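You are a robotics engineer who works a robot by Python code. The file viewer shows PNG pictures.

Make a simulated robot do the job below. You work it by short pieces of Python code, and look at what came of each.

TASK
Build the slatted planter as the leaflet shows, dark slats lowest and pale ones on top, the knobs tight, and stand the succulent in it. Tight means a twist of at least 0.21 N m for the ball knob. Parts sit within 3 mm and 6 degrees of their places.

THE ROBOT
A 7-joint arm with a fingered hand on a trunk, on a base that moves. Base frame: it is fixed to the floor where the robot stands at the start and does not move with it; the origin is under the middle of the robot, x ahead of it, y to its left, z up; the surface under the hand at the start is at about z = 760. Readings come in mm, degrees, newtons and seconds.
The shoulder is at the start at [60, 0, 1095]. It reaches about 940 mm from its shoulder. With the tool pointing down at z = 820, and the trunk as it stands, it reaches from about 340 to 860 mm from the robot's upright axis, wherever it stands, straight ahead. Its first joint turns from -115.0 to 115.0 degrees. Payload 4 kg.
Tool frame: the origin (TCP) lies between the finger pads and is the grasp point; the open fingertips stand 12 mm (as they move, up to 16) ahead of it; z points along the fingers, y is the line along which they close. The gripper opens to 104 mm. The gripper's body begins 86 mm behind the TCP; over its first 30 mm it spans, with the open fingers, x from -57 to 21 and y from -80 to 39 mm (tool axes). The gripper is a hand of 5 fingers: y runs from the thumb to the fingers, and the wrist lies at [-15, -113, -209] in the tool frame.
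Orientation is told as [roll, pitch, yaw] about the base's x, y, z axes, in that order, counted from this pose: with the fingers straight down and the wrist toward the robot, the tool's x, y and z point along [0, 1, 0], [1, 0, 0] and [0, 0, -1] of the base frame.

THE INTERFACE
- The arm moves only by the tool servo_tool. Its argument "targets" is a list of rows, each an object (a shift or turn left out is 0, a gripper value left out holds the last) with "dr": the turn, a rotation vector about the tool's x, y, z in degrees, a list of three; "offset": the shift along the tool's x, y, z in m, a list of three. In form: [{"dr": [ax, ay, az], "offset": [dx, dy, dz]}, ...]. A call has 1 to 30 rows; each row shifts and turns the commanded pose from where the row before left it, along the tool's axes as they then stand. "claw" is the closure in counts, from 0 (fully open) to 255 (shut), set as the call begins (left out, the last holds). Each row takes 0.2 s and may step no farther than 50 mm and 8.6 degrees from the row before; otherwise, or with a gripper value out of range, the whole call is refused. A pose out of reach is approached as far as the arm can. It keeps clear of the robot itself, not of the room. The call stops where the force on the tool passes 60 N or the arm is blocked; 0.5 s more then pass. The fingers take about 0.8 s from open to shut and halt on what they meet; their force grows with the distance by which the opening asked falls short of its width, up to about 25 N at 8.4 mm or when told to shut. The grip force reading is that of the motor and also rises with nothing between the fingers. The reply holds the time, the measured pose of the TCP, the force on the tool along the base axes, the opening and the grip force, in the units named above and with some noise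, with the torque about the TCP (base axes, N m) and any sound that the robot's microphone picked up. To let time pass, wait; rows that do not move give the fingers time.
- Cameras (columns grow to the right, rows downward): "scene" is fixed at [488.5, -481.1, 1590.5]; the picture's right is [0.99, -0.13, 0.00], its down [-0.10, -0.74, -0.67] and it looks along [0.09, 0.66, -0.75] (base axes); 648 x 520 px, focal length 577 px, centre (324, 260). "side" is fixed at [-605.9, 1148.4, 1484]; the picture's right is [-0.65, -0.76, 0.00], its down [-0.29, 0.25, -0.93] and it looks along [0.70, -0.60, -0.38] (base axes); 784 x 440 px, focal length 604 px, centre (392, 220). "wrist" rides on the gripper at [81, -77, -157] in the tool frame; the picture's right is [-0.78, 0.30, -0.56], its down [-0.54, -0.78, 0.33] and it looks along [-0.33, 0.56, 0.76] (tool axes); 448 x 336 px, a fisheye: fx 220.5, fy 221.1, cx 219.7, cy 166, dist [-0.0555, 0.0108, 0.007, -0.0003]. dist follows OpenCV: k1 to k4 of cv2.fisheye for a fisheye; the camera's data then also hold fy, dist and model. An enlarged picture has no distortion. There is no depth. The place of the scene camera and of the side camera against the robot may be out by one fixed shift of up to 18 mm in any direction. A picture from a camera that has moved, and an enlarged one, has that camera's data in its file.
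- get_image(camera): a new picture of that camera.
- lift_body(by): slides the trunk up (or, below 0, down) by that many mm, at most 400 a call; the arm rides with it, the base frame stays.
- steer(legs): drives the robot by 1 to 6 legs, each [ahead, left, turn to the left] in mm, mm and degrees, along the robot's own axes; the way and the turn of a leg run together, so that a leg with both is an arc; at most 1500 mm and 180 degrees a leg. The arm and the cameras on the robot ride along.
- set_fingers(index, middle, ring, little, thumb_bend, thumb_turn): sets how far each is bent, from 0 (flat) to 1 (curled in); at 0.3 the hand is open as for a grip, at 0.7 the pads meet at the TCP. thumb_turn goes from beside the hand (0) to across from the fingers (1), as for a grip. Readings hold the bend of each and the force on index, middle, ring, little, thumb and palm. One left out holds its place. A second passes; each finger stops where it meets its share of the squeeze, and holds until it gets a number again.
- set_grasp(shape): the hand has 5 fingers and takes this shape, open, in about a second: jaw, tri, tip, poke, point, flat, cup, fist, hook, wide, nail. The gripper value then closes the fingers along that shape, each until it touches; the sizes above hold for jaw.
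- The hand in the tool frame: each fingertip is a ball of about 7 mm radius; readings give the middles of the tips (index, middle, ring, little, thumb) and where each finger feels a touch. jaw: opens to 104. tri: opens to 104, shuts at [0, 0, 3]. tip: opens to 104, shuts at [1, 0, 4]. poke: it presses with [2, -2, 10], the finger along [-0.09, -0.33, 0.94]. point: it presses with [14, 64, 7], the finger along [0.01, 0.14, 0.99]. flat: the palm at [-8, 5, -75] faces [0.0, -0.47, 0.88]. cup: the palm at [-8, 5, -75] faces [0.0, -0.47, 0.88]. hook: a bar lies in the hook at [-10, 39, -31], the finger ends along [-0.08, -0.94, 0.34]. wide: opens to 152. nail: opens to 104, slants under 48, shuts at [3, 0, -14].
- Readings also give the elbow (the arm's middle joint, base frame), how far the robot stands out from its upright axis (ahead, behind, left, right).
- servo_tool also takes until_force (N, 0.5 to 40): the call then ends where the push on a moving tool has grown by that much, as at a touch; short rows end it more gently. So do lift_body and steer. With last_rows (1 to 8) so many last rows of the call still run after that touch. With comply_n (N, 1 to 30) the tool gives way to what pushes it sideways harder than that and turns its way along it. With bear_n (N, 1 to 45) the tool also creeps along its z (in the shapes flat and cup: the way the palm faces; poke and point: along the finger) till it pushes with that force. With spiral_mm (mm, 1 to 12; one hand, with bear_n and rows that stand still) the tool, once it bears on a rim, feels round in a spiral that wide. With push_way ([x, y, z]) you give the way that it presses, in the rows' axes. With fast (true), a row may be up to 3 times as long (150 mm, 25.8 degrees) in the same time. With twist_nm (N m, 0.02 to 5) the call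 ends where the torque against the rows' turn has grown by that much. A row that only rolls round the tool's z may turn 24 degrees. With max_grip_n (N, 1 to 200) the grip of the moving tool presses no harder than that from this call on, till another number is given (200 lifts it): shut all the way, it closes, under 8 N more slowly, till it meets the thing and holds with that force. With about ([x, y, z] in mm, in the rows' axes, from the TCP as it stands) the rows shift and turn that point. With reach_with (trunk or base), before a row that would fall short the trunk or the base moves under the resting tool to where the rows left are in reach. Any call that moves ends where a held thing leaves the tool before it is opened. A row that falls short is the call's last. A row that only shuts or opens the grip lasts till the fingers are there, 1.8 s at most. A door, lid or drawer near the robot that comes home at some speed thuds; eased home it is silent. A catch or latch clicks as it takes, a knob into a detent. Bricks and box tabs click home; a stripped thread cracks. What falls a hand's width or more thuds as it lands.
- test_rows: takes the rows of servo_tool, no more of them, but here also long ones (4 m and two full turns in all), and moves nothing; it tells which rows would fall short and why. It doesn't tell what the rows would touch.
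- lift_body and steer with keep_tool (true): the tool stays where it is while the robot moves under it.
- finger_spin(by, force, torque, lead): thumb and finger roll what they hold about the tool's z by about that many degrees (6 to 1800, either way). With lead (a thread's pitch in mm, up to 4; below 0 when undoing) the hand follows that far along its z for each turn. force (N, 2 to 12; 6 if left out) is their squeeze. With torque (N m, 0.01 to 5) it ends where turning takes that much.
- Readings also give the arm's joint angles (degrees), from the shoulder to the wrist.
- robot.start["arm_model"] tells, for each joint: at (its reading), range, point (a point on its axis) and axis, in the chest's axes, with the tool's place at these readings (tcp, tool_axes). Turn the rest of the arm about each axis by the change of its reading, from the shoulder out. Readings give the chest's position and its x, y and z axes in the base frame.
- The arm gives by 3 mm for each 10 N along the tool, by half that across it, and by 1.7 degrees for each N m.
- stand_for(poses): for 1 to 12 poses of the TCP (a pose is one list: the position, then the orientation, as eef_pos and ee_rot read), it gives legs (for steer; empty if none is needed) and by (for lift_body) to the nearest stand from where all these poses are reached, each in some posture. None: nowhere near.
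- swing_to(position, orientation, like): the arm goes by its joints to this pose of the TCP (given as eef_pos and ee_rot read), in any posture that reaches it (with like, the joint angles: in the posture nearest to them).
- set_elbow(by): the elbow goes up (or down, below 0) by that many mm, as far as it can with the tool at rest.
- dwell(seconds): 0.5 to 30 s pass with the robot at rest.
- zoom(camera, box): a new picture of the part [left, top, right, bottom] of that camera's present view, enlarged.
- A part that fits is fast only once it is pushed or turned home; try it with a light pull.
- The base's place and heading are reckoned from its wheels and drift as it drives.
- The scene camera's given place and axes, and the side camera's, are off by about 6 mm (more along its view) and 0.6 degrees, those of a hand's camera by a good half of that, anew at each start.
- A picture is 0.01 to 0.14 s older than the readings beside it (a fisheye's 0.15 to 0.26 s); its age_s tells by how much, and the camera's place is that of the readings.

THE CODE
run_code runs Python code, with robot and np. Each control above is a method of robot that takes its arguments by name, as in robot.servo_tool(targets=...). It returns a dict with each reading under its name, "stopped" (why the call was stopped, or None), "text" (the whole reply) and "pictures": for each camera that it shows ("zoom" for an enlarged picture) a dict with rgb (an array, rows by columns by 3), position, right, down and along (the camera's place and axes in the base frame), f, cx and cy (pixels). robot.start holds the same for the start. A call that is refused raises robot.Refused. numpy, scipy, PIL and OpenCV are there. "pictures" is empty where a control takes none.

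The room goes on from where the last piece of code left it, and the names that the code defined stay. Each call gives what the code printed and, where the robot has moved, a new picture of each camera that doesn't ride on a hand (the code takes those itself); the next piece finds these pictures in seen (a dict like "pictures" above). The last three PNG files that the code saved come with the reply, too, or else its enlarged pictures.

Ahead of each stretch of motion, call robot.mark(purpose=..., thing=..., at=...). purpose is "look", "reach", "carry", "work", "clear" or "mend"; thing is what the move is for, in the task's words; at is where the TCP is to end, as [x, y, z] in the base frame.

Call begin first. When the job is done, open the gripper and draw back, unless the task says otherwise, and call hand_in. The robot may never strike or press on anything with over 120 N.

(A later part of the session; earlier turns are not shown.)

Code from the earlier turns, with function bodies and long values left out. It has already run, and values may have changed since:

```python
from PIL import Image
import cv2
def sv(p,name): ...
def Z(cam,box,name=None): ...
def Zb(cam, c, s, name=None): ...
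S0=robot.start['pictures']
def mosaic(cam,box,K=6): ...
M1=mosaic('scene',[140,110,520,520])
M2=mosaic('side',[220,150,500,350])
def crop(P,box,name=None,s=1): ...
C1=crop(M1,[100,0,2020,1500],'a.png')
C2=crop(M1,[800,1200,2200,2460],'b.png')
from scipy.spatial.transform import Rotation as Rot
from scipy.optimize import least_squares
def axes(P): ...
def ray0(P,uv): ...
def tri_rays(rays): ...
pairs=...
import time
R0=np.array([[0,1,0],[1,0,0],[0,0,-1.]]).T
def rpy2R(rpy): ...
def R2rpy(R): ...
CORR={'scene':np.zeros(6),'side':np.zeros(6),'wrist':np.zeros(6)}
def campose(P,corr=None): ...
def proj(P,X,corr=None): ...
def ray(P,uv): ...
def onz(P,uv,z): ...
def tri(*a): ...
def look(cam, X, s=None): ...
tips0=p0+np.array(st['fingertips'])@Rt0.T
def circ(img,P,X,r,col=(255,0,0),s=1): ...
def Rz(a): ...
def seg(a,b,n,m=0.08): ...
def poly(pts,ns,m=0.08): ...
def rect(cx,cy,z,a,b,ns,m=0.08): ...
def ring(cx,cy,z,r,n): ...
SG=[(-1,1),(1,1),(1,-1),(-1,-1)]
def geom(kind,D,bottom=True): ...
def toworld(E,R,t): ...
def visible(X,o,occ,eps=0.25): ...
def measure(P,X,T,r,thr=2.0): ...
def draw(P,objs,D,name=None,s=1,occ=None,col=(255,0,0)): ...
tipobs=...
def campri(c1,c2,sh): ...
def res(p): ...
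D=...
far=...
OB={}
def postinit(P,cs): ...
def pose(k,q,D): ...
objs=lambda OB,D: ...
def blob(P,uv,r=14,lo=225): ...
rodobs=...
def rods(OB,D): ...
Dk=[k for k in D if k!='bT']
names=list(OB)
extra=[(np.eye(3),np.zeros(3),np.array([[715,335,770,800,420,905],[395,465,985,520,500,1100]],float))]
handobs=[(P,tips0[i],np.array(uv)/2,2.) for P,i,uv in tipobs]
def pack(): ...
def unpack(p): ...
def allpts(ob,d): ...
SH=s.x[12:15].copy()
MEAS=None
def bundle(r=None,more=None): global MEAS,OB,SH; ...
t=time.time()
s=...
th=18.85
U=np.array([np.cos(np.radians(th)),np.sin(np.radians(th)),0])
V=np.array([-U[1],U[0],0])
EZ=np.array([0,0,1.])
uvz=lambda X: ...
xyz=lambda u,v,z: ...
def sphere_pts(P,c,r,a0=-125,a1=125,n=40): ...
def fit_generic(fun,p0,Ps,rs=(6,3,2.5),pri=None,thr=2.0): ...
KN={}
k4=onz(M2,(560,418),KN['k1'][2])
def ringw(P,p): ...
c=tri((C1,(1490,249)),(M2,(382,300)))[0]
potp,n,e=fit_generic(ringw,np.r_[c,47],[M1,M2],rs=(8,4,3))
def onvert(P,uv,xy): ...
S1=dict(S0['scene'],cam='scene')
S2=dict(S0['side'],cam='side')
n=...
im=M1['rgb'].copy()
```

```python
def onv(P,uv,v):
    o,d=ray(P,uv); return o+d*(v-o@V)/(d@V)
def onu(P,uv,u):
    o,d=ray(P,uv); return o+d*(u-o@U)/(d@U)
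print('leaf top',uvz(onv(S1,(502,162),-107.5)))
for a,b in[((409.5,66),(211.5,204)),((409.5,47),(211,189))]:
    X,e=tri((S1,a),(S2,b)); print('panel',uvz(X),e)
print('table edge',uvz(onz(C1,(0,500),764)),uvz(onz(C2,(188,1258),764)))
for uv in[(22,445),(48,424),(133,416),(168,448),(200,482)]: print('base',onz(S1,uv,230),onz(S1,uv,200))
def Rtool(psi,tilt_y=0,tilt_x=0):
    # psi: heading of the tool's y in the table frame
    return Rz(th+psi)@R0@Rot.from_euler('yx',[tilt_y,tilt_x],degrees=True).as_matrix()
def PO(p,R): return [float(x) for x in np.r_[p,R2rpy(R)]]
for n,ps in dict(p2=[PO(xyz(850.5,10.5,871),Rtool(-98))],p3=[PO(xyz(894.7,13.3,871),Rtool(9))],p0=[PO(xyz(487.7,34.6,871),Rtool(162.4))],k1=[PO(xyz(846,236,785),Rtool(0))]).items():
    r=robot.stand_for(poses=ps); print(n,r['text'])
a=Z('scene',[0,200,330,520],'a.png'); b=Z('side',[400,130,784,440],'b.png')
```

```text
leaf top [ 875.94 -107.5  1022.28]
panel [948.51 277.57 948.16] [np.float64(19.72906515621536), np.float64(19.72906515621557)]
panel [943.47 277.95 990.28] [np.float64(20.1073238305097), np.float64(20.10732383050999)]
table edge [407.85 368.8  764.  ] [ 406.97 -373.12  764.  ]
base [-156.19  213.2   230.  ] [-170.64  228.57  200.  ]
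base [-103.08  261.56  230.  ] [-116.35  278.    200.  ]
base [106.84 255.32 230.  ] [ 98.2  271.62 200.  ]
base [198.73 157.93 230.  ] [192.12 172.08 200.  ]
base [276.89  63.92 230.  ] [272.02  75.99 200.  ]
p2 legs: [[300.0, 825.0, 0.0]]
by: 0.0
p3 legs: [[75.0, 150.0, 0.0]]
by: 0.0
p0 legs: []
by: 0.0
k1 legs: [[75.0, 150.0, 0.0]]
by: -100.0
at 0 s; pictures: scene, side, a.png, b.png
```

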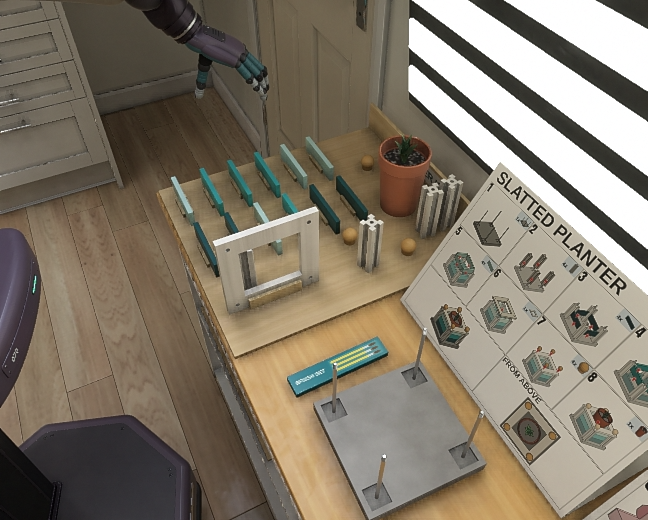

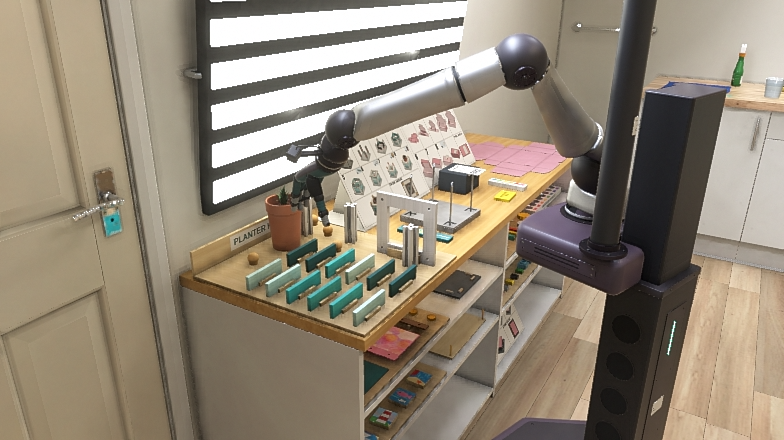

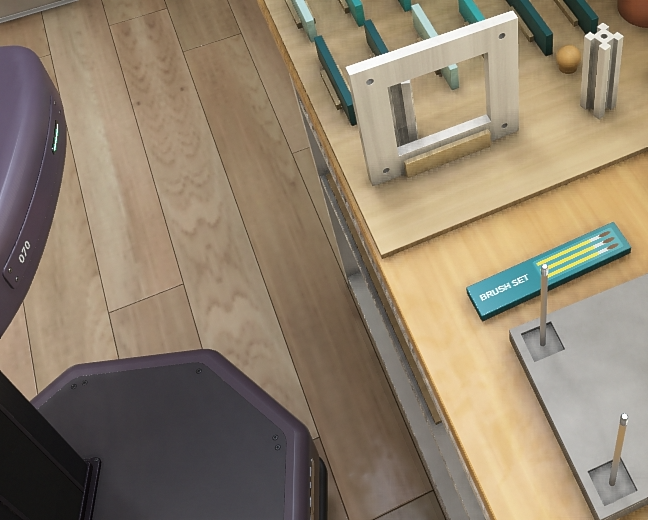

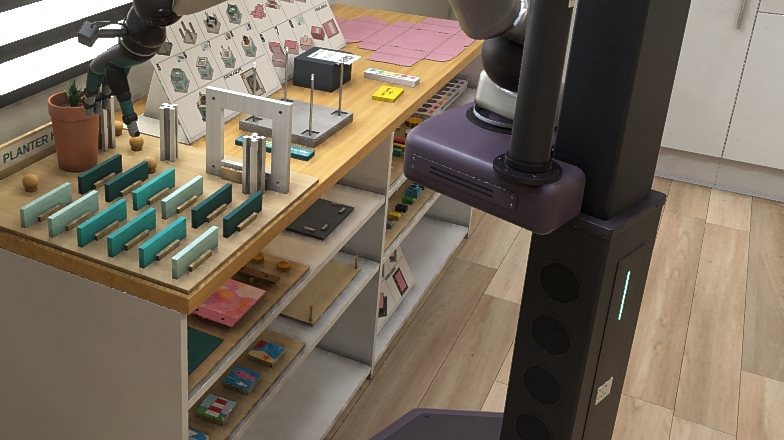

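```python
from scipy.spatial.transform import Slerp
from scipy.interpolate import CubicSpline
LAST=robot.start
def cur(n=4):
    global LAST
    ps=[];qs=[]
    for i in range(n):
        r=robot.get_image(camera='side'); 
        if 'eef_pos' not in r: r=LAST
        ps.append(r['eef_pos']); qs.append(Rot.from_matrix(rpy2R(r['ee_rot'])).as_quat())
    LAST=r
    return np.mean(ps,0),Rot.from_quat(qs).mean().as_matrix()
for i in range(5):
    r=robot.get_image(camera='side'); print(r.get('eef_pos'),r.get('ee_rot'),r.get('wrist_force'),r.get('time_s'))
print(r.keys())
def rel(poses,p,R):
    rows=[]
    for q,Q in poses:
        rows.append({'offset':[float(x) for x in R.T@(q-p)/1000],'dr':[float(x) for x in Rot.from_matrix(R.T@Q).as_rotvec(degrees=True)]}); p,R=q,Q
    return rows
def test(poses,shift=np.zeros(3)):
    p,R=cur(); r=robot.test_rows(targets=rel([(q-shift,Q) for q,Q in poses],p,R)); return r['text']
sh=np.array([72,32,0.]); RD=rods(OB,D); PB=OB['base'][1][2]-th
print(PB)
print('p1',test([(xyz(707.6,-14.2,950),Rtool(18.8)),(xyz(707.6,-14.2,871),Rtool(18.8)),(xyz(707.6,-14.2,1030),Rtool(18.8)),(RD[2]+[0,0,115],Rtool(PB)),(RD[2]+[0,0,-37],Rtool(PB))],sh))
print('p3',test([(xyz(894.7,13.3,950),Rtool(9)),(xyz(894.7,13.3,871),Rtool(9)),(xyz(880,13.3,1030),Rtool(9))],sh))
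print('p2',test([(xyz(850.5,10.5,980),Rtool(-98,25)),(xyz(850.5,10.5,871),Rtool(-98,25))],sh), uvz(Rtool(-98,25)[:,2]))
print('p0',test([(xyz(487.7,34.6,1000),Rtool(80)),(xyz(487.7,34.6,1000),Rtool(162.4)),(xyz(487.7,34.6,871),Rtool(162.4))],sh))
print('t0',test([(xyz(447,143,900),Rtool(0)),(xyz(447,143,795),Rtool(0))],sh))
print('k1',test([(xyz(846,236,900),Rtool(20)),(xyz(846,236,785),Rtool(20))],sh))
print('k4',test([(xyz(876,-59,1000),Rtool(0)),(xyz(876,-59,785),Rtool(0))],sh))
a=Z('scene',[370,0,520,120],'a.png')
```

```text
None None None None
None None None None
None None None None
None None None None
None None None None
dict_keys(['stopped', 'text', 'taken', 'pictures'])
-2.343900782755359
p1 every row is in reach
fingertips at the last pose, as now bent (base frame): [[723.0, -181.0, 875.0], [728.0, -197.0, 874.0], [733.0, -213.0, 878.0], [736.0, -228.0, 897.0], [612.0, -220.0, 876.0]]
p3 every row is in reach
fingertips at the last pose, as now bent (base frame): [[805.0, 297.0, 1026.0], [814.0, 282.0, 1025.0], [822.0, 267.0, 1029.0], [827.0, 253.0, 1048.0], [704.0, 237.0, 1028.0]]
p2 every row is in reach
fingertips at the last pose, as now bent (base frame): [[747.0, 197.0, 870.0], [732.0, 193.0, 862.0], [716.0, 189.0, 859.0], [694.0, 187.0, 870.0], [719.0, 310.0, 869.0]] [ 0.42 -0.06 -0.91]
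p0 every row is in reach
fingertips at the last pose, as now bent (base frame): [[320.0, 150.0, 868.0], [319.0, 167.0, 867.0], [319.0, 184.0, 871.0], [320.0, 200.0, 890.0], [437.0, 159.0, 869.0]]
t0 every row is in reach
fingertips at the last pose, as now bent (base frame): [[358.0, 272.0, 792.0], [364.0, 256.0, 791.0], [369.0, 240.0, 795.0], [372.0, 225.0, 814.0], [249.0, 228.0, 793.0]]
k1 every row is in reach
fingertips at the last pose, as now bent (base frame): [[693.0, 505.0, 782.0], [705.0, 493.0, 781.0], [716.0, 479.0, 785.0], [723.0, 466.0, 804.0], [606.0, 427.0, 783.0]]
k4 every row is in reach
fingertips at the last pose, as now bent (base frame): [[829.0, 219.0, 781.0], [835.0, 203.0, 780.0], [841.0, 187.0, 784.0], [844.0, 172.0, 803.0], [720.0, 176.0, 783.0]]
at 0 s; pictures: scene, side, a.png
```

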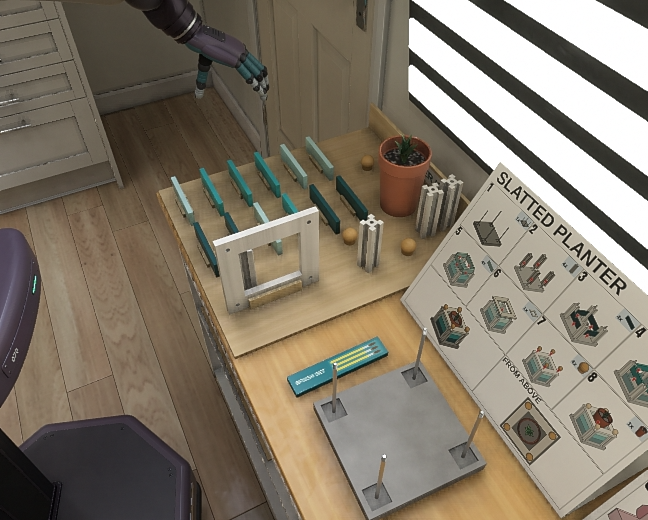

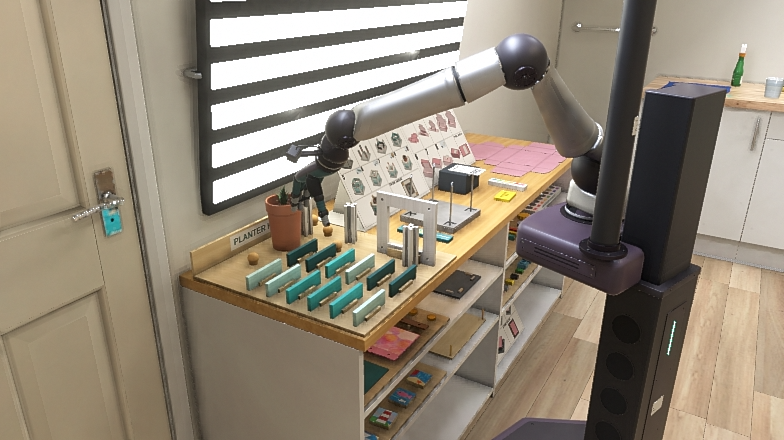

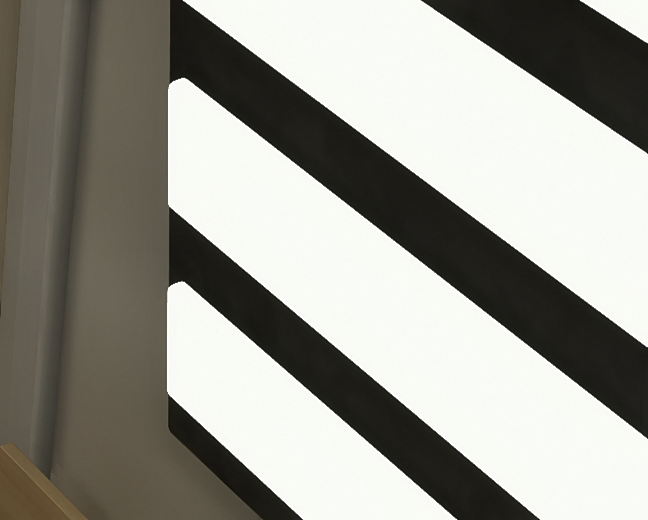

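```python
for a,b in[((409.5,65.5),(211.5,188.5)),((408.9,91),(212,204))]:
    X,e=tri((S1,a),(S2,b)); print('panel',uvz(X),e)
LOG=[]
def show(r,full=False):
    global LAST
    LAST=r; LOG.append({k:v for k,v in r.items() if k!='pictures'})
    if full: print(r['text']); return
    print('t',r['time_s'],'uvz',uvz(np.array(r['eef_pos'])),'rot',r['ee_rot'],'F',r['wrist_force'],'T',r['ft_torque'],'w',r['width'],'ff',r['finger forces'],'stop',r['stopped'])
    for l in r['text'].split('\n'):
        if l.split(':')[0] not in r and not l.startswith('at '): print('   >',l)
def cur(): return np.array(LAST['eef_pos'],float),rpy2R(LAST['ee_rot'])
robot.mark(purpose='reach',thing='post',at=[674,215,930])
show(robot.steer(legs=[[72,32,0]]),True)
show(robot.set_grasp(shape='tip'),True)
p,R=cur()
H3=look('scene',p+[-10,0,40],130);H4=look('side',p+[-10,0,40],130)
tips=p+np.array(LAST['fingertips'])@R.T
for P,n in((H3,'a.png'),(H4,'b.png')):
    im=cv2.resize(P['rgb'],None,fx=2,fy=2,interpolation=cv2.INTER_CUBIC); circ(im,P,tips,7,s=2); Image.fromarray(im).save(n); print(proj(P,tips)*2)
```

```text
panel [945.53 264.28 973.09] [np.float64(4.148223028765406), np.float64(4.148223028765283)]
panel [950.79 259.26 922.83] [np.float64(2.204433715366022), np.float64(2.2044337153661346)]
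time_s: 1.4
eef_pos: [522.5, 521.0, 989.7]
ee_rot: [-0.1, 0.0, -0.1]
wrist_force: [0.6, -0.4, 0.6]
ft_torque: [-0.02, -0.04, -0.01]
width: 103.6
grasp_force: 0.0
shape: jaw
bend: [0.3, 0.3, 0.3, 0.3, 0.3, 0.97]
finger forces: [0.0, 0.0, 0.0, 0.1, 0.1, 0.0]
fingertips: [[6.3, 58.3, 3.2], [-11.4, 58.5, 4.1], [-27.9, 59.1, -0.2], [-43.3, 56.4, -18.7], [0.0, -59.2, 1.9]]
joint angles: [-81.1, 46.9, -36.7, 74.6, -7.3, 44.3, 63.2]
elbow: [170.7, 284.5, 1333.9]
trunk travel left (down, up): [-675.0, 315.0]
robot x, y, heading: [70.7, 35.1, -0.0]
stands out: [529.0, 276.0, 532.0, 276.0]
chest position: [72.9, 36.6, 1094.7]
chest axes: [[1.0, -0.002, -0.0011], [0.002, 1.0, -0.0026], [0.0011, 0.0026, 1.0]]
time_s: 2.3
eef_pos: [522.2, 521.1, 990.2]
ee_rot: [-0.1, 0.0, -0.1]
wrist_force: [-0.2, 0.2, 0.7]
ft_torque: [0.0, -0.03, -0.03]
width: 103.3
grasp_force: 0.1
shape: tip
bend: [0.31, 0.9, 0.92, 0.92, 0.3, 0.97]
finger forces: [0.1, 0.1, 0.1, 0.1, 0.1, 0.0]
fingertips: [[0.8, 58.9, 3.5], [-8.8, -4.7, -42.4], [-24.9, -9.0, -50.0], [-35.9, -10.4, -55.5], [0.0, -59.2, 1.9]]
joint angles: [-81.2, 46.8, -36.8, 74.7, -7.3, 44.3, 63.3]
elbow: [171.3, 284.1, 1337.4]
trunk travel left (down, up): [-675.0, 315.0]
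robot x, y, heading: [71.0, 35.2, -0.0]
stands out: [519.0, 276.0, 532.0, 276.0]
chest position: [73.0, 36.6, 1094.7]
chest axes: [[1.0, -0.0019, -0.0008], [0.0019, 1.0, -0.0024], [0.0008, 0.0024, 1.0]]
[[1014.42  697.11]
 [ 673.5   527.67]
 [ 652.34  535.89]
 [ 645.79  539.53]
 [ 406.72  735.03]]
[[602.45 561.15]
 [804.53 409.36]
 [890.35 357.95]
 [944.16 319.34]
 [934.75 730.43]]
at 2 s; pictures: scene, side, a.png, b.png
```

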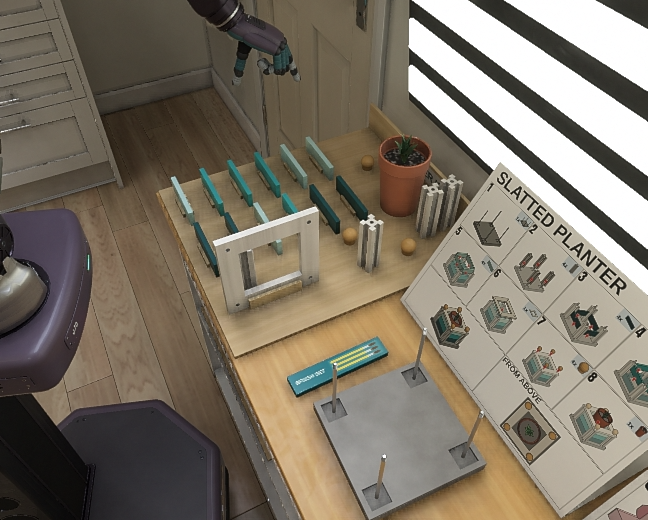

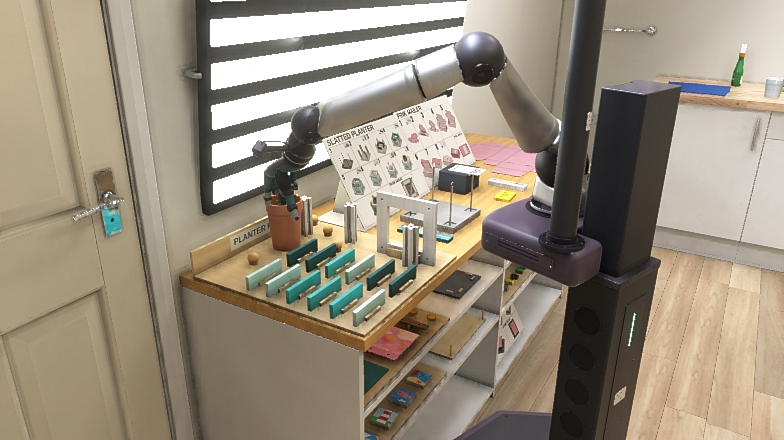

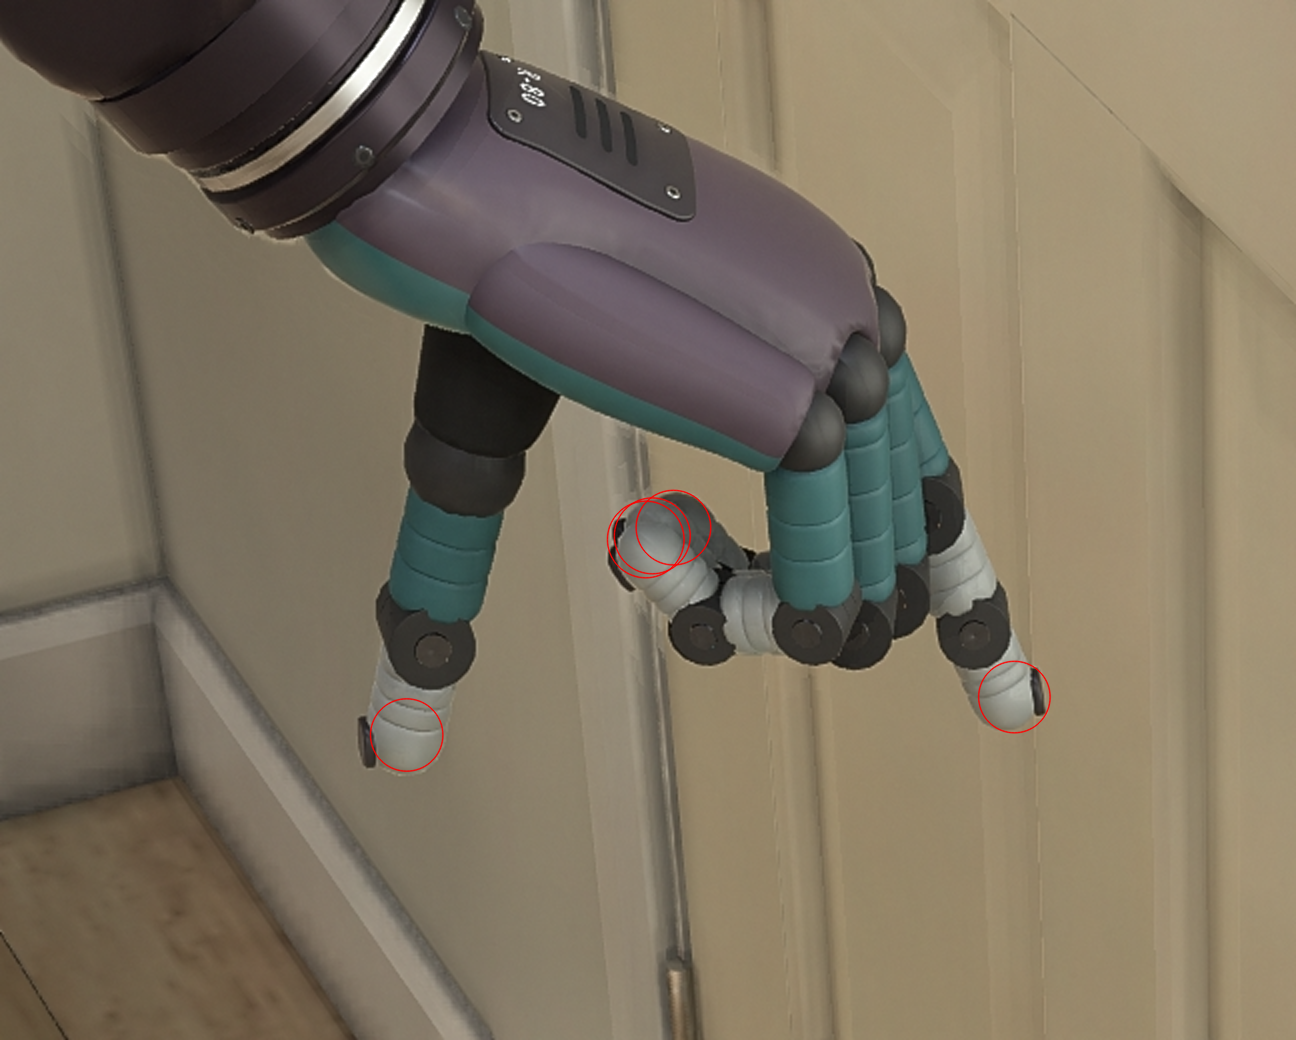

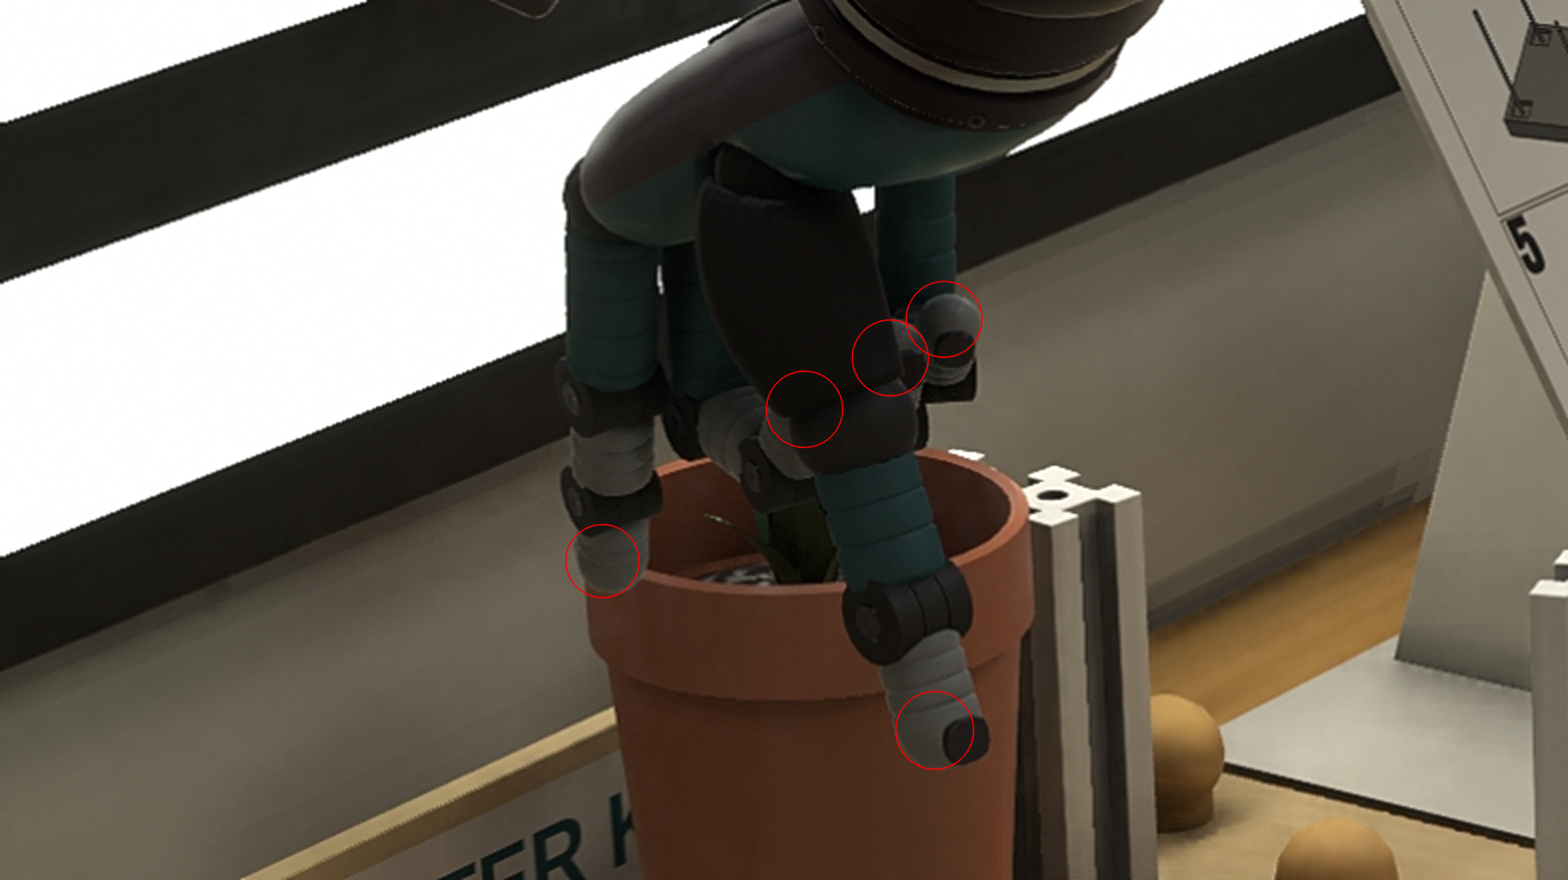

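```python
def plan(wps,start=None,vmax=46,wmax=8,ramp=2.5,blend=60):
    p,R=start or cur(); Ps=[p]+[np.array(w[0],float) for w in wps]; Rs=[R]+[w[1] for w in wps]
    n=len(Ps)-1; L=[np.linalg.norm(Ps[i+1]-Ps[i]) for i in range(n)]
    sl=Slerp(np.arange(n+1),Rot.from_matrix(Rs))
    ts=np.linspace(0,n,200*n+1); X=np.array([np.interp(ts,np.arange(n+1),np.array(Ps)[:,k]) for k in range(3)]).T
    for i in range(1,n):
        b=wps[i-1][2] if len(wps[i-1])>2 else blend
        if b<=0: continue
        f0=min(.5,b/max(L[i-1],1e-6)); f1=min(.5,b/max(L[i],1e-6))
        a=Ps[i]+(Ps[i-1]-Ps[i])*f0; c=Ps[i]+(Ps[i+1]-Ps[i])*f1
        m=(ts>=i-f0)&(ts<=i+f1); s=np.interp(ts[m],[i-f0,i,i+f1],[0,.5,1])[:,None]
        X[m]=(1-s)**2*a+2*s*(1-s)*Ps[i]+s*s*c
    Q=sl(ts); dth=np.degrees((Q[:-1].inv()*Q[1:]).magnitude()); dx=np.linalg.norm(np.diff(X,axis=0),axis=1)
    S=np.r_[0,np.cumsum(np.maximum(dx/vmax,dth/wmax)+1e-9)]; tot=S[-1]
    rp=min(ramp,np.sqrt(tot*ramp)); T=tot*ramp/rp+rp if rp<ramp else tot+ramp
    N=max(1,int(np.ceil(T-0.05))); tt=np.linspace(0,T,2001); v=np.minimum(1,np.minimum(tt,T-tt)/rp); cs=np.cumsum(v); cs=(cs-cs[0])/(cs[-1]-cs[0])*tot
    tk=np.interp(np.interp(np.arange(1,N+1)*T/N,tt,cs),S,ts); tk[-1]=n
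    return [(np.array([np.interp(t,ts,X[:,k]) for k in range(3)]),sl(t).as_matrix()) for t in tk]
def claw_of(w): return int(round(np.clip(255*(1-w/104.),0,255)))
def run(poses,still=0,quiet=False,**kw):
    p,R=cur(); rows=rel(poses,p,R)+[{'offset':[0,0,0],'dr':[0,0,0]}]*still
    while rows:
        r=robot.servo_tool(targets=rows[:30],**kw); rows=rows[30:]; kw.pop('claw',None)
        show(r)
        if r['stopped']: break
    if poses and not quiet:
        p,R=cur(); print('   n',len(poses),'err',p-poses[-1][0],Rot.from_matrix(R@poses[-1][1].T).as_rotvec(degrees=True),'J',r['joint angles'],'chest z',r['chest position'][2])
    return r
def go(wps,still=0,vmax=46,wmax=8,ramp=2.5,blend=60,**kw): return run(plan(wps,vmax=vmax,wmax=wmax,ramp=ramp,blend=blend),still,**kw)
def mark(purpose,thing,at): robot.mark(purpose=purpose,thing=thing,at=[round(float(x),1) for x in at])
def tipsw():
    p,R=cur(); return p+np.array(LAST['fingertips'])@R.T
def pair(X,name='a.png',objs_=None,tips=True,s=None):
    Ps=[look('scene',X,s),look('side',X,None if s is None else s*784/648)]; ims=[]
    for P in Ps:
        im=draw(P,objs_,D,s=2) if objs_ else cv2.resize(P['rgb'],None,fx=2,fy=2,interpolation=cv2.INTER_CUBIC)
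        if tips: circ(im,P,tipsw()[tips if tips is not True else slice(None)],7,col=(255,255,0),s=2)
        ims.append(im)
    if name: Image.fromarray(np.hstack([ims[0][80:960,200:1100],ims[1][:,334:1234]])).save(name)
    return Ps
PINCH=np.array([0.4,0,3.5])
def post_grasp(n,k,lean,depth=10):
    q=OB[n][1]; R=Rtool(q[2]-th+90*k,lean); return np.r_[q[:2],D['zt']+D['pH']-depth]-R@PINCH,R
g,Rg=post_grasp('p1',-1,15)
mark('reach','post',g)
go([(g+[-25,70,110],Rg),(g+[0,0,30],Rg)],claw=claw_of(42))
print(LAST['fingertips'],LAST['bend'])
Ps=pair(g+[0,0,20],objs_=objs({'p1':OB['p1']},D))
```

```text
t 5.8 uvz [708.57 -16.2  904.2 ] rot [15.0, 0.3, -52.0] F [-0.4, 0.2, -0.2] T [-0.01, 0.06, 0.02] w 41.4 ff [0.0, 0.0, 0.1, 0.1, 0.0, 0.0] stop None
   n 12 err [ 2.55 -0.83 -2.58] [0.24 0.18 0.32] J [-61.7, 53.3, -48.5, 94.2, 3.0, 26.0, 88.3] chest z 1095.7
[[0.3, 27.7, 5.0], [-8.5, -2.5, -47.1], [-24.0, -7.4, -56.3], [-36.0, -8.2, -62.1], [0.4, -28.3, 3.2]] [0.54, 0.93, 0.95, 0.96, 0.55, 1.0]
at 6 s; pictures: scene, side, a.png
```

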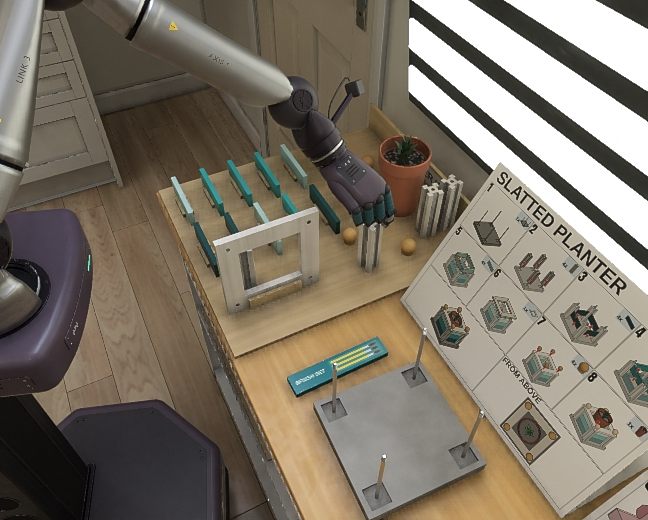

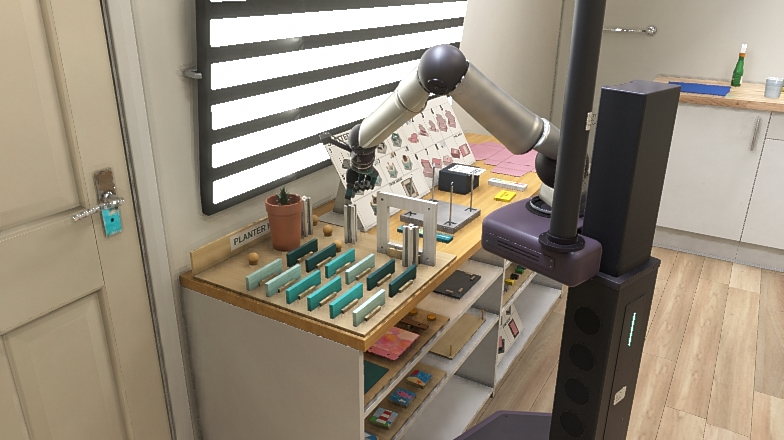

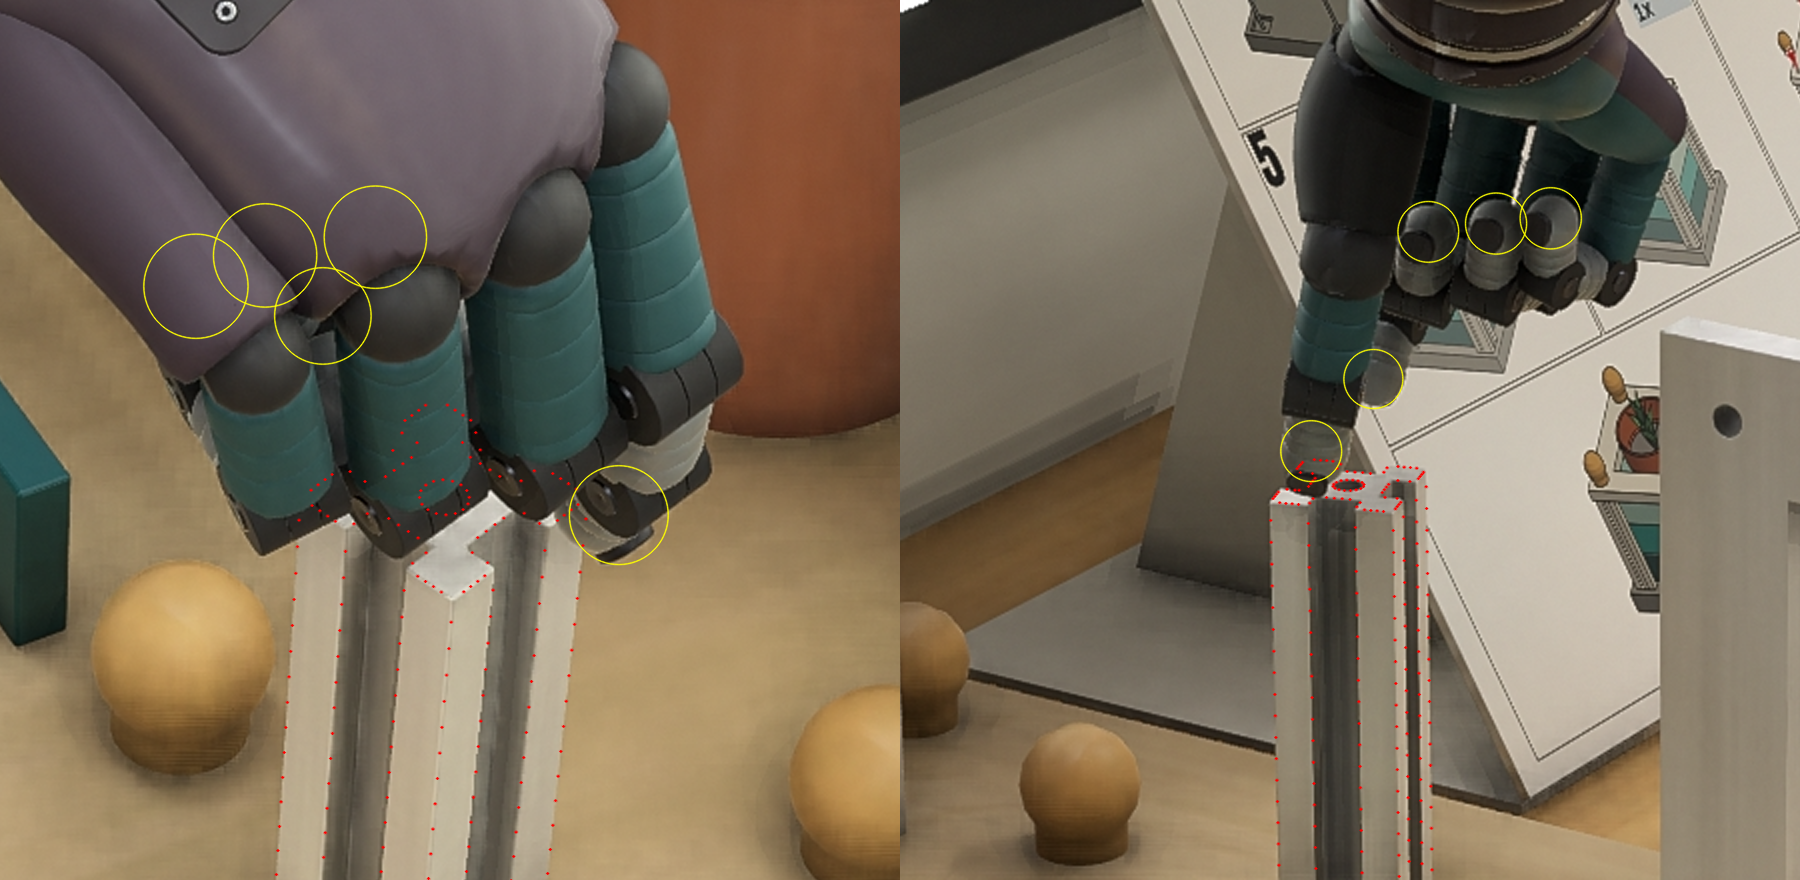

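```python
def Rx(a): return Rot.from_euler('x',a,degrees=True).as_matrix()
def Ry(a): return Rot.from_euler('y',a,degrees=True).as_matrix()
PINCH=np.array([0.4,-0.3,4.2])
def post_grasp(n,k,lean,depth=10):
    q=OB[n][1]; R=Rtool(q[2]-th+90*k)@Ry(lean)@Rx(-2.5); return np.r_[q[:2],D['zt']+D['pH']-depth]-R@PINCH,R
g,Rg=post_grasp('p1',-1,15)
go([(g,Rg)],vmax=20)
print(LAST['fingertips'])
```

```text
t 7.0 uvz [705.71 -13.75 878.6 ] rot [15.0, -2.5, -53.2] F [0.4, 0.0, -0.6] T [-0.03, 0.0, -0.03] w 41.4 ff [0.0, 0.1, 0.0, 0.0, 0.0, 0.0] stop None
   n 4 err [-0.88  0.77  1.14] [-0.08 -0.04 -0.24] J [-64.4, 58.7, -50.4, 94.6, 3.7, 24.1, 92.8] chest z 1095.7
[[0.3, 27.7, 5.0], [-8.5, -2.5, -47.1], [-24.0, -7.4, -56.3], [-36.0, -8.2, -62.1], [0.4, -28.3, 3.2]]
at 7 s; pictures: scene, side
```

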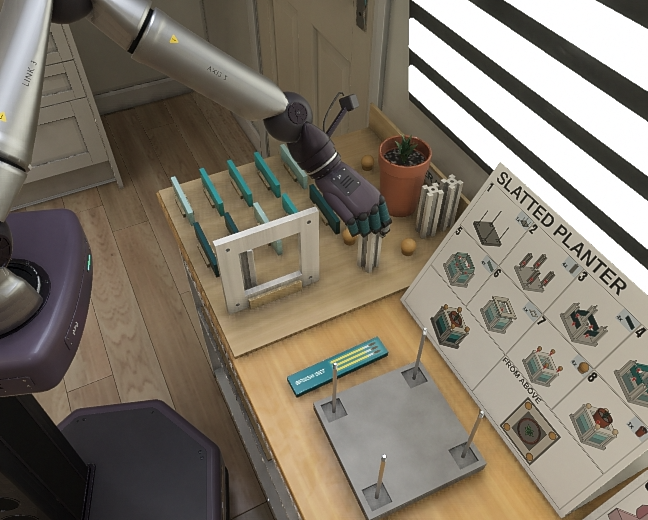

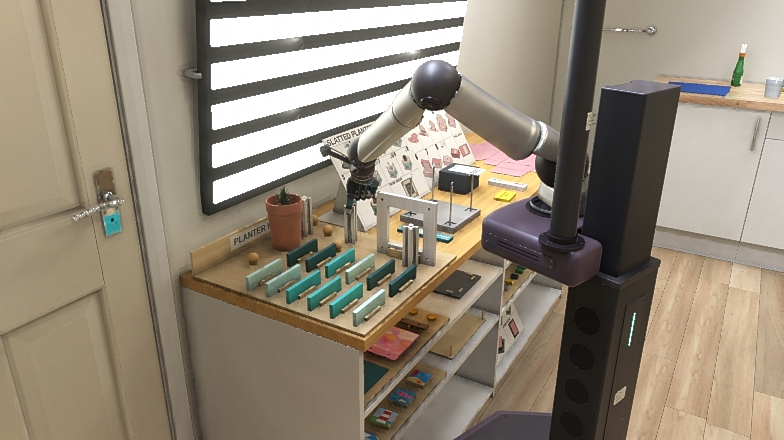

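```python
run([],still=1,claw=255,max_grip_n=14)
print(LAST['text'])
def fit_obj(kind,R,t,Ps,occ=None,rs=(8,4,2.5),mask=None,pri=(3,3),verbose=True):
    E,B=geom(kind,D); R=R.copy(); t=np.array(t,float); R_0,t_0=R.copy(),t.copy()
    for r in rs:
        X,T=toworld(E,R,t); ms=[]
        for P in Ps:
            v=visible(X,campose(P)[0],[(R,t,B)]+(occ or []))
            if mask is not None: v&=mask(E,P)
            v=np.nonzero(v)[0]; q,n,ok,w=measure(P,X[v],T[v],r); ms.append((P,v[ok],q[ok],n[ok],w[ok]))
        def res(x):
            Rn=Rot.from_rotvec(np.radians(x[3:])).as_matrix()@R; Xn=E[:,:3]@Rn.T+t+x[:3]
            return np.concatenate([((proj(P,Xn[v])-q)*n).sum(1)*w/.7 for P,v,q,n,w in ms]+[(t+x[:3]-t_0)/pri[0],Rot.from_matrix(Rn@R_0.T).as_rotvec(degrees=True)/pri[1]])
        s=least_squares(res,np.zeros(6),loss='cauchy',f_scale=max(1,r/4)); R=Rot.from_rotvec(np.radians(s.x[3:])).as_matrix()@R; t=t+s.x[:3]
    sd=np.sqrt(np.diag(np.linalg.inv(s.jac.T@s.jac)))
    if verbose: print('fit',kind,'n',[len(m[1]) for m in ms],'inl',int((np.abs(s.fun)<1.2).sum()),'med',round(np.median(np.abs(s.fun))*.7,2),'dt',t-t_0,'dR',Rot.from_matrix(R@R_0.T).as_rotvec(degrees=True),'sd',sd)
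    return R,t
def hand_occ():
    p,R=cur()
    B=np.array([[-60,-70,-130,26,48,-20],[-10,-45,-25,10,-13,12],[-10,13,-25,10,45,12],[-55,-150,-250,28,-30,-120]],float)
    return [(R,p,B)]
def overlay(Ps,ob,name='a.png',occ=None,tips=None):
    ims=[]
    for P in Ps:
        im=draw(P,ob,D,s=2,occ=occ)
        if tips is not None: circ(im,P,tipsw()[tips],7,col=(255,255,0),s=2)
        h,w=im.shape[:2]; ims.append(im[(h-880)//2:(h+880)//2,(w-900)//2:(w+900)//2])
    Image.fromarray(np.hstack(ims)).save(name)
Rp,tp=pose('post',OB['p1'][1],D); Ps=[look(c,tp-[0,0,50]) for c in('scene','side')]
Rp,tp=fit_obj('post',Rp,tp,Ps,hand_occ())
p,R=cur(); HR,Ht=R.T@Rp,R.T@(tp-p)
print('tips in post frame',(tipsw()[[0,4]]-tp)@Rp)
overlay(Ps,[('post',Rp,tp)],occ=hand_occ(),tips=[0,4])
```

```text
t 8.4 uvz [705.77 -13.56 878.5 ] rot [15.0, -2.5, -53.2] F [0.0, 0.0, 0.5] T [0.03, 0.01, 0.03] w 18.0 ff [9.8, 0.0, 0.0, 0.0, 12.3, 0.0] stop None
time_s: 8.4
eef_pos: [672.3, 215.2, 878.5]
ee_rot: [15.0, -2.5, -53.2]
wrist_force: [0.0, 0.0, 0.5]
mean force: [0.09, -0.05, 0.03]
ft_torque: [0.03, 0.01, 0.03]
width: 18.0
grasp_force: 13.5
shape: tip
bend: [0.66, 0.94, 0.96, 0.97, 0.63, 1.0]
finger forces: [9.8, 0.0, 0.0, 0.0, 12.3, 0.0]
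fingertips: [[0.6, 13.2, 3.1], [-8.5, -3.6, -49.9], [-25.4, -8.3, -56.7], [-35.8, -8.0, -62.5], [-0.1, -15.3, 3.0]]
touch: [[1.1, 10.3, 2.8], -, -, -, [-0.1, -13.7, 2.0]]
joint angles: [-64.4, 58.7, -50.4, 94.6, 3.7, 24.1, 92.8]
elbow: [259.0, 302.2, 1276.4]
joints allow a turn about the tool's z of: [130.0, -360.0]
trunk travel left (down, up): [-675.0, 315.0]
robot x, y, heading: [71.0, 35.2, -0.0]
stands out: [627.0, 276.0, 345.0, 276.0]
chest position: [72.1, 34.2, 1095.7]
chest axes: [[1.0, -0.0019, -0.0014], [0.0019, 1.0, -0.0019], [0.0014, 0.0019, 1.0]]
fit post n [91, 134] inl 213 med 0.21 dt [-3.4   0.68 -1.67] dR [ 0.21 -3.76  0.11] sd [0.13 0.15 0.16 0.11 0.09 0.16]
tips in post frame [[  1.53 -14.54  -6.23]
 [  1.28  13.96  -6.48]]
at 8 s; pictures: scene, side, a.png
```

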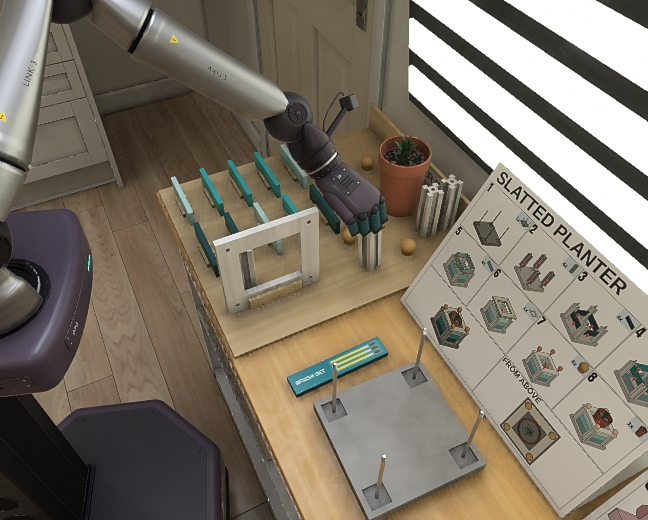

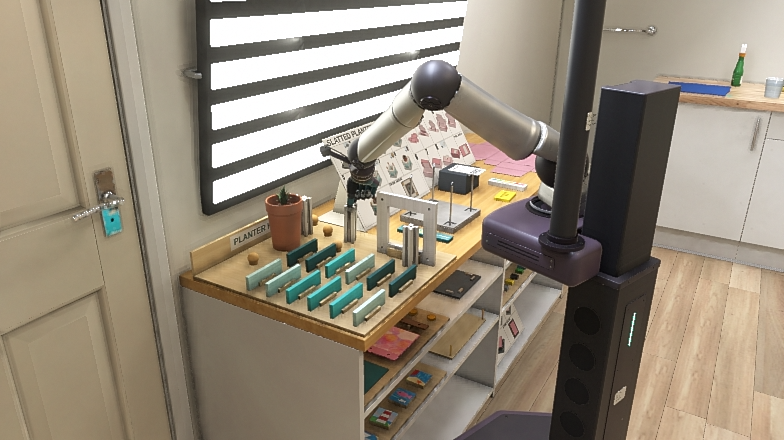

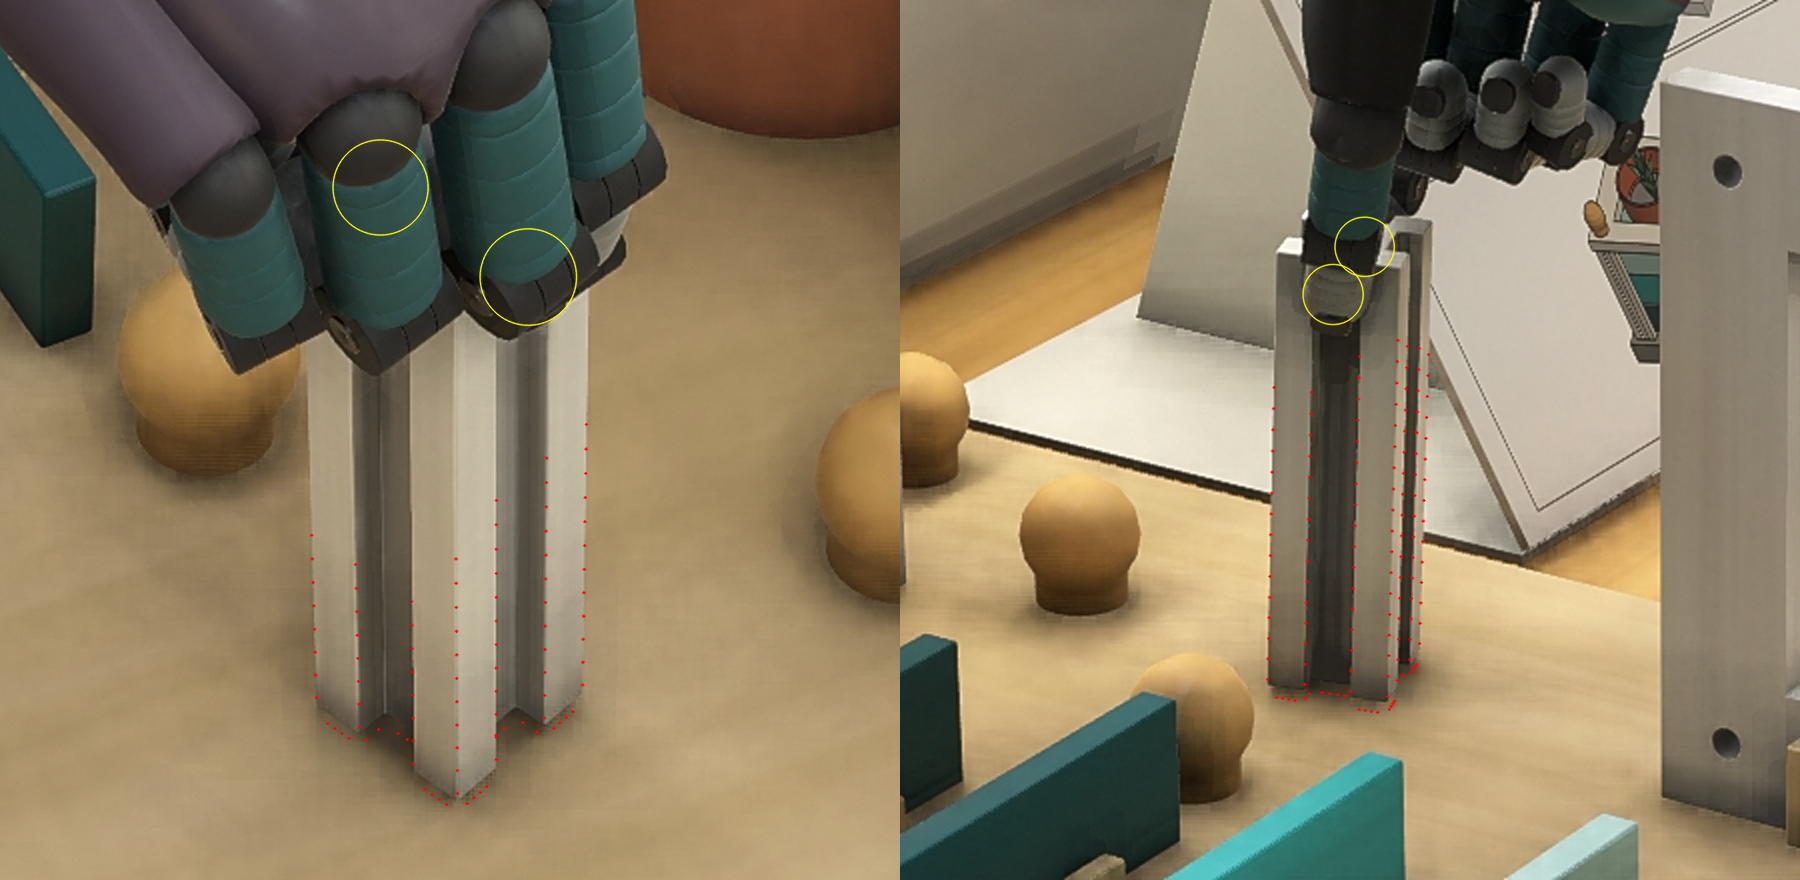

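```python
Rp,tp=fit_obj('post',Rp,tp+Rp[:,2]*3,Ps,hand_occ(),rs=(4,2.5))
p,R=cur(); HR,Ht=R.T@Rp,R.T@(tp-p); print('post up in tool',HR[:,2],Ht)
YB=OB['base'][1][2]; RD=rods(OB,D)
def tool_for(Ro,to): R=Ro@HR.T; return to-R@Ht,R
def held(): p,R=cur(); return R@HR,p+R@Ht
def near_yaw(Ro,yaw0,psi):
    # the post's upright pose (multiple of 90) that gives the tool a heading near psi
    best=None
    for k in range(4):
        Rk=Rz(yaw0+90*k); y=uvz((Rk@HR.T)[:,1]); d=abs((np.degrees(np.arctan2(y[1],y[0]))-psi+180)%360-180)
        if best is None or d<best[0]: best=(d,Rk)
    return best[1]
Ro=near_yaw(Rp,YB,-92); rod=RD[2]
h,Rh=tool_for(Ro,rod+[0,0,D['pH']+8])
mark('carry','post',tool_for(Ro,np.r_[rod[:2],891])[0])
go([(p+[0,0,175],R,110),(h+[0,0,35],Rh,40),(h,Rh)],still=1)
def base_occ(): R,t=pose('base',OB['base'][1],D); return [(R,t,geom('base',D)[1])]
def see_held(kind,at=None,name='a.png',rs=(10,5,2.5),occ=None,**kw):
    global HR,Ht
    Ro,to=held(); X=to+Ro@np.array(at if at is not None else [0,0,-75.]); Ps=[look(c,X) for c in('scene','side')]
    oc=hand_occ()+(occ or [])
    Ro,to=fit_obj(kind,Ro,to,Ps,oc,rs=rs,**kw); p,R=cur(); HR,Ht=R.T@Ro,R.T@(to-p)
    if name: overlay(Ps,[(kind,Ro,to)],name,occ=oc)
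    return Ro,to,Ps
Rm,tm,Ps=see_held('post')
print('bottom - rod',tm-Rm[:,2]*D['pH']-rod,'rot',Rot.from_matrix(Rm@Ro.T).as_rotvec(degrees=True))
```

```text
fit post n [88, 130] inl 215 med 0.14 dt [-0.09  0.02 -0.16] dR [ 0.   -0.08 -0.04] sd [0.14 0.16 0.1  0.11 0.09 0.15]
post up in tool [ 0.2   0.01 -0.98] [ 0.69 -1.33 -6.26]
t 11.9 uvz [ 643.89 -401.89 1034.7 ] rot [11.8, -0.6, -74.6] F [0.6, -0.5, 0.0] T [0.02, 0.0, -0.02] w 15.8 ff [13.5, 0.1, 0.1, 0.0, 18.2, 0.0] stop None
   n 15 err [-2.41 -0.65  4.38] [-0.22 -0.06 -0.23] J [-16.8, 45.7, -48.5, 76.4, 8.0, 39.7, 60.9] chest z 1094.8
fit post n [5, 90] inl 52 med 0.82 dt [-2.    2.83  1.81] dR [-0.8  -0.6   4.99] sd [1.53 1.53 0.23 0.83 0.82 0.31]
bottom - rod [-3.    0.27 14.21] rot [-1.01 -0.67  4.76]
at 12 s; pictures: scene, side, a.png
```

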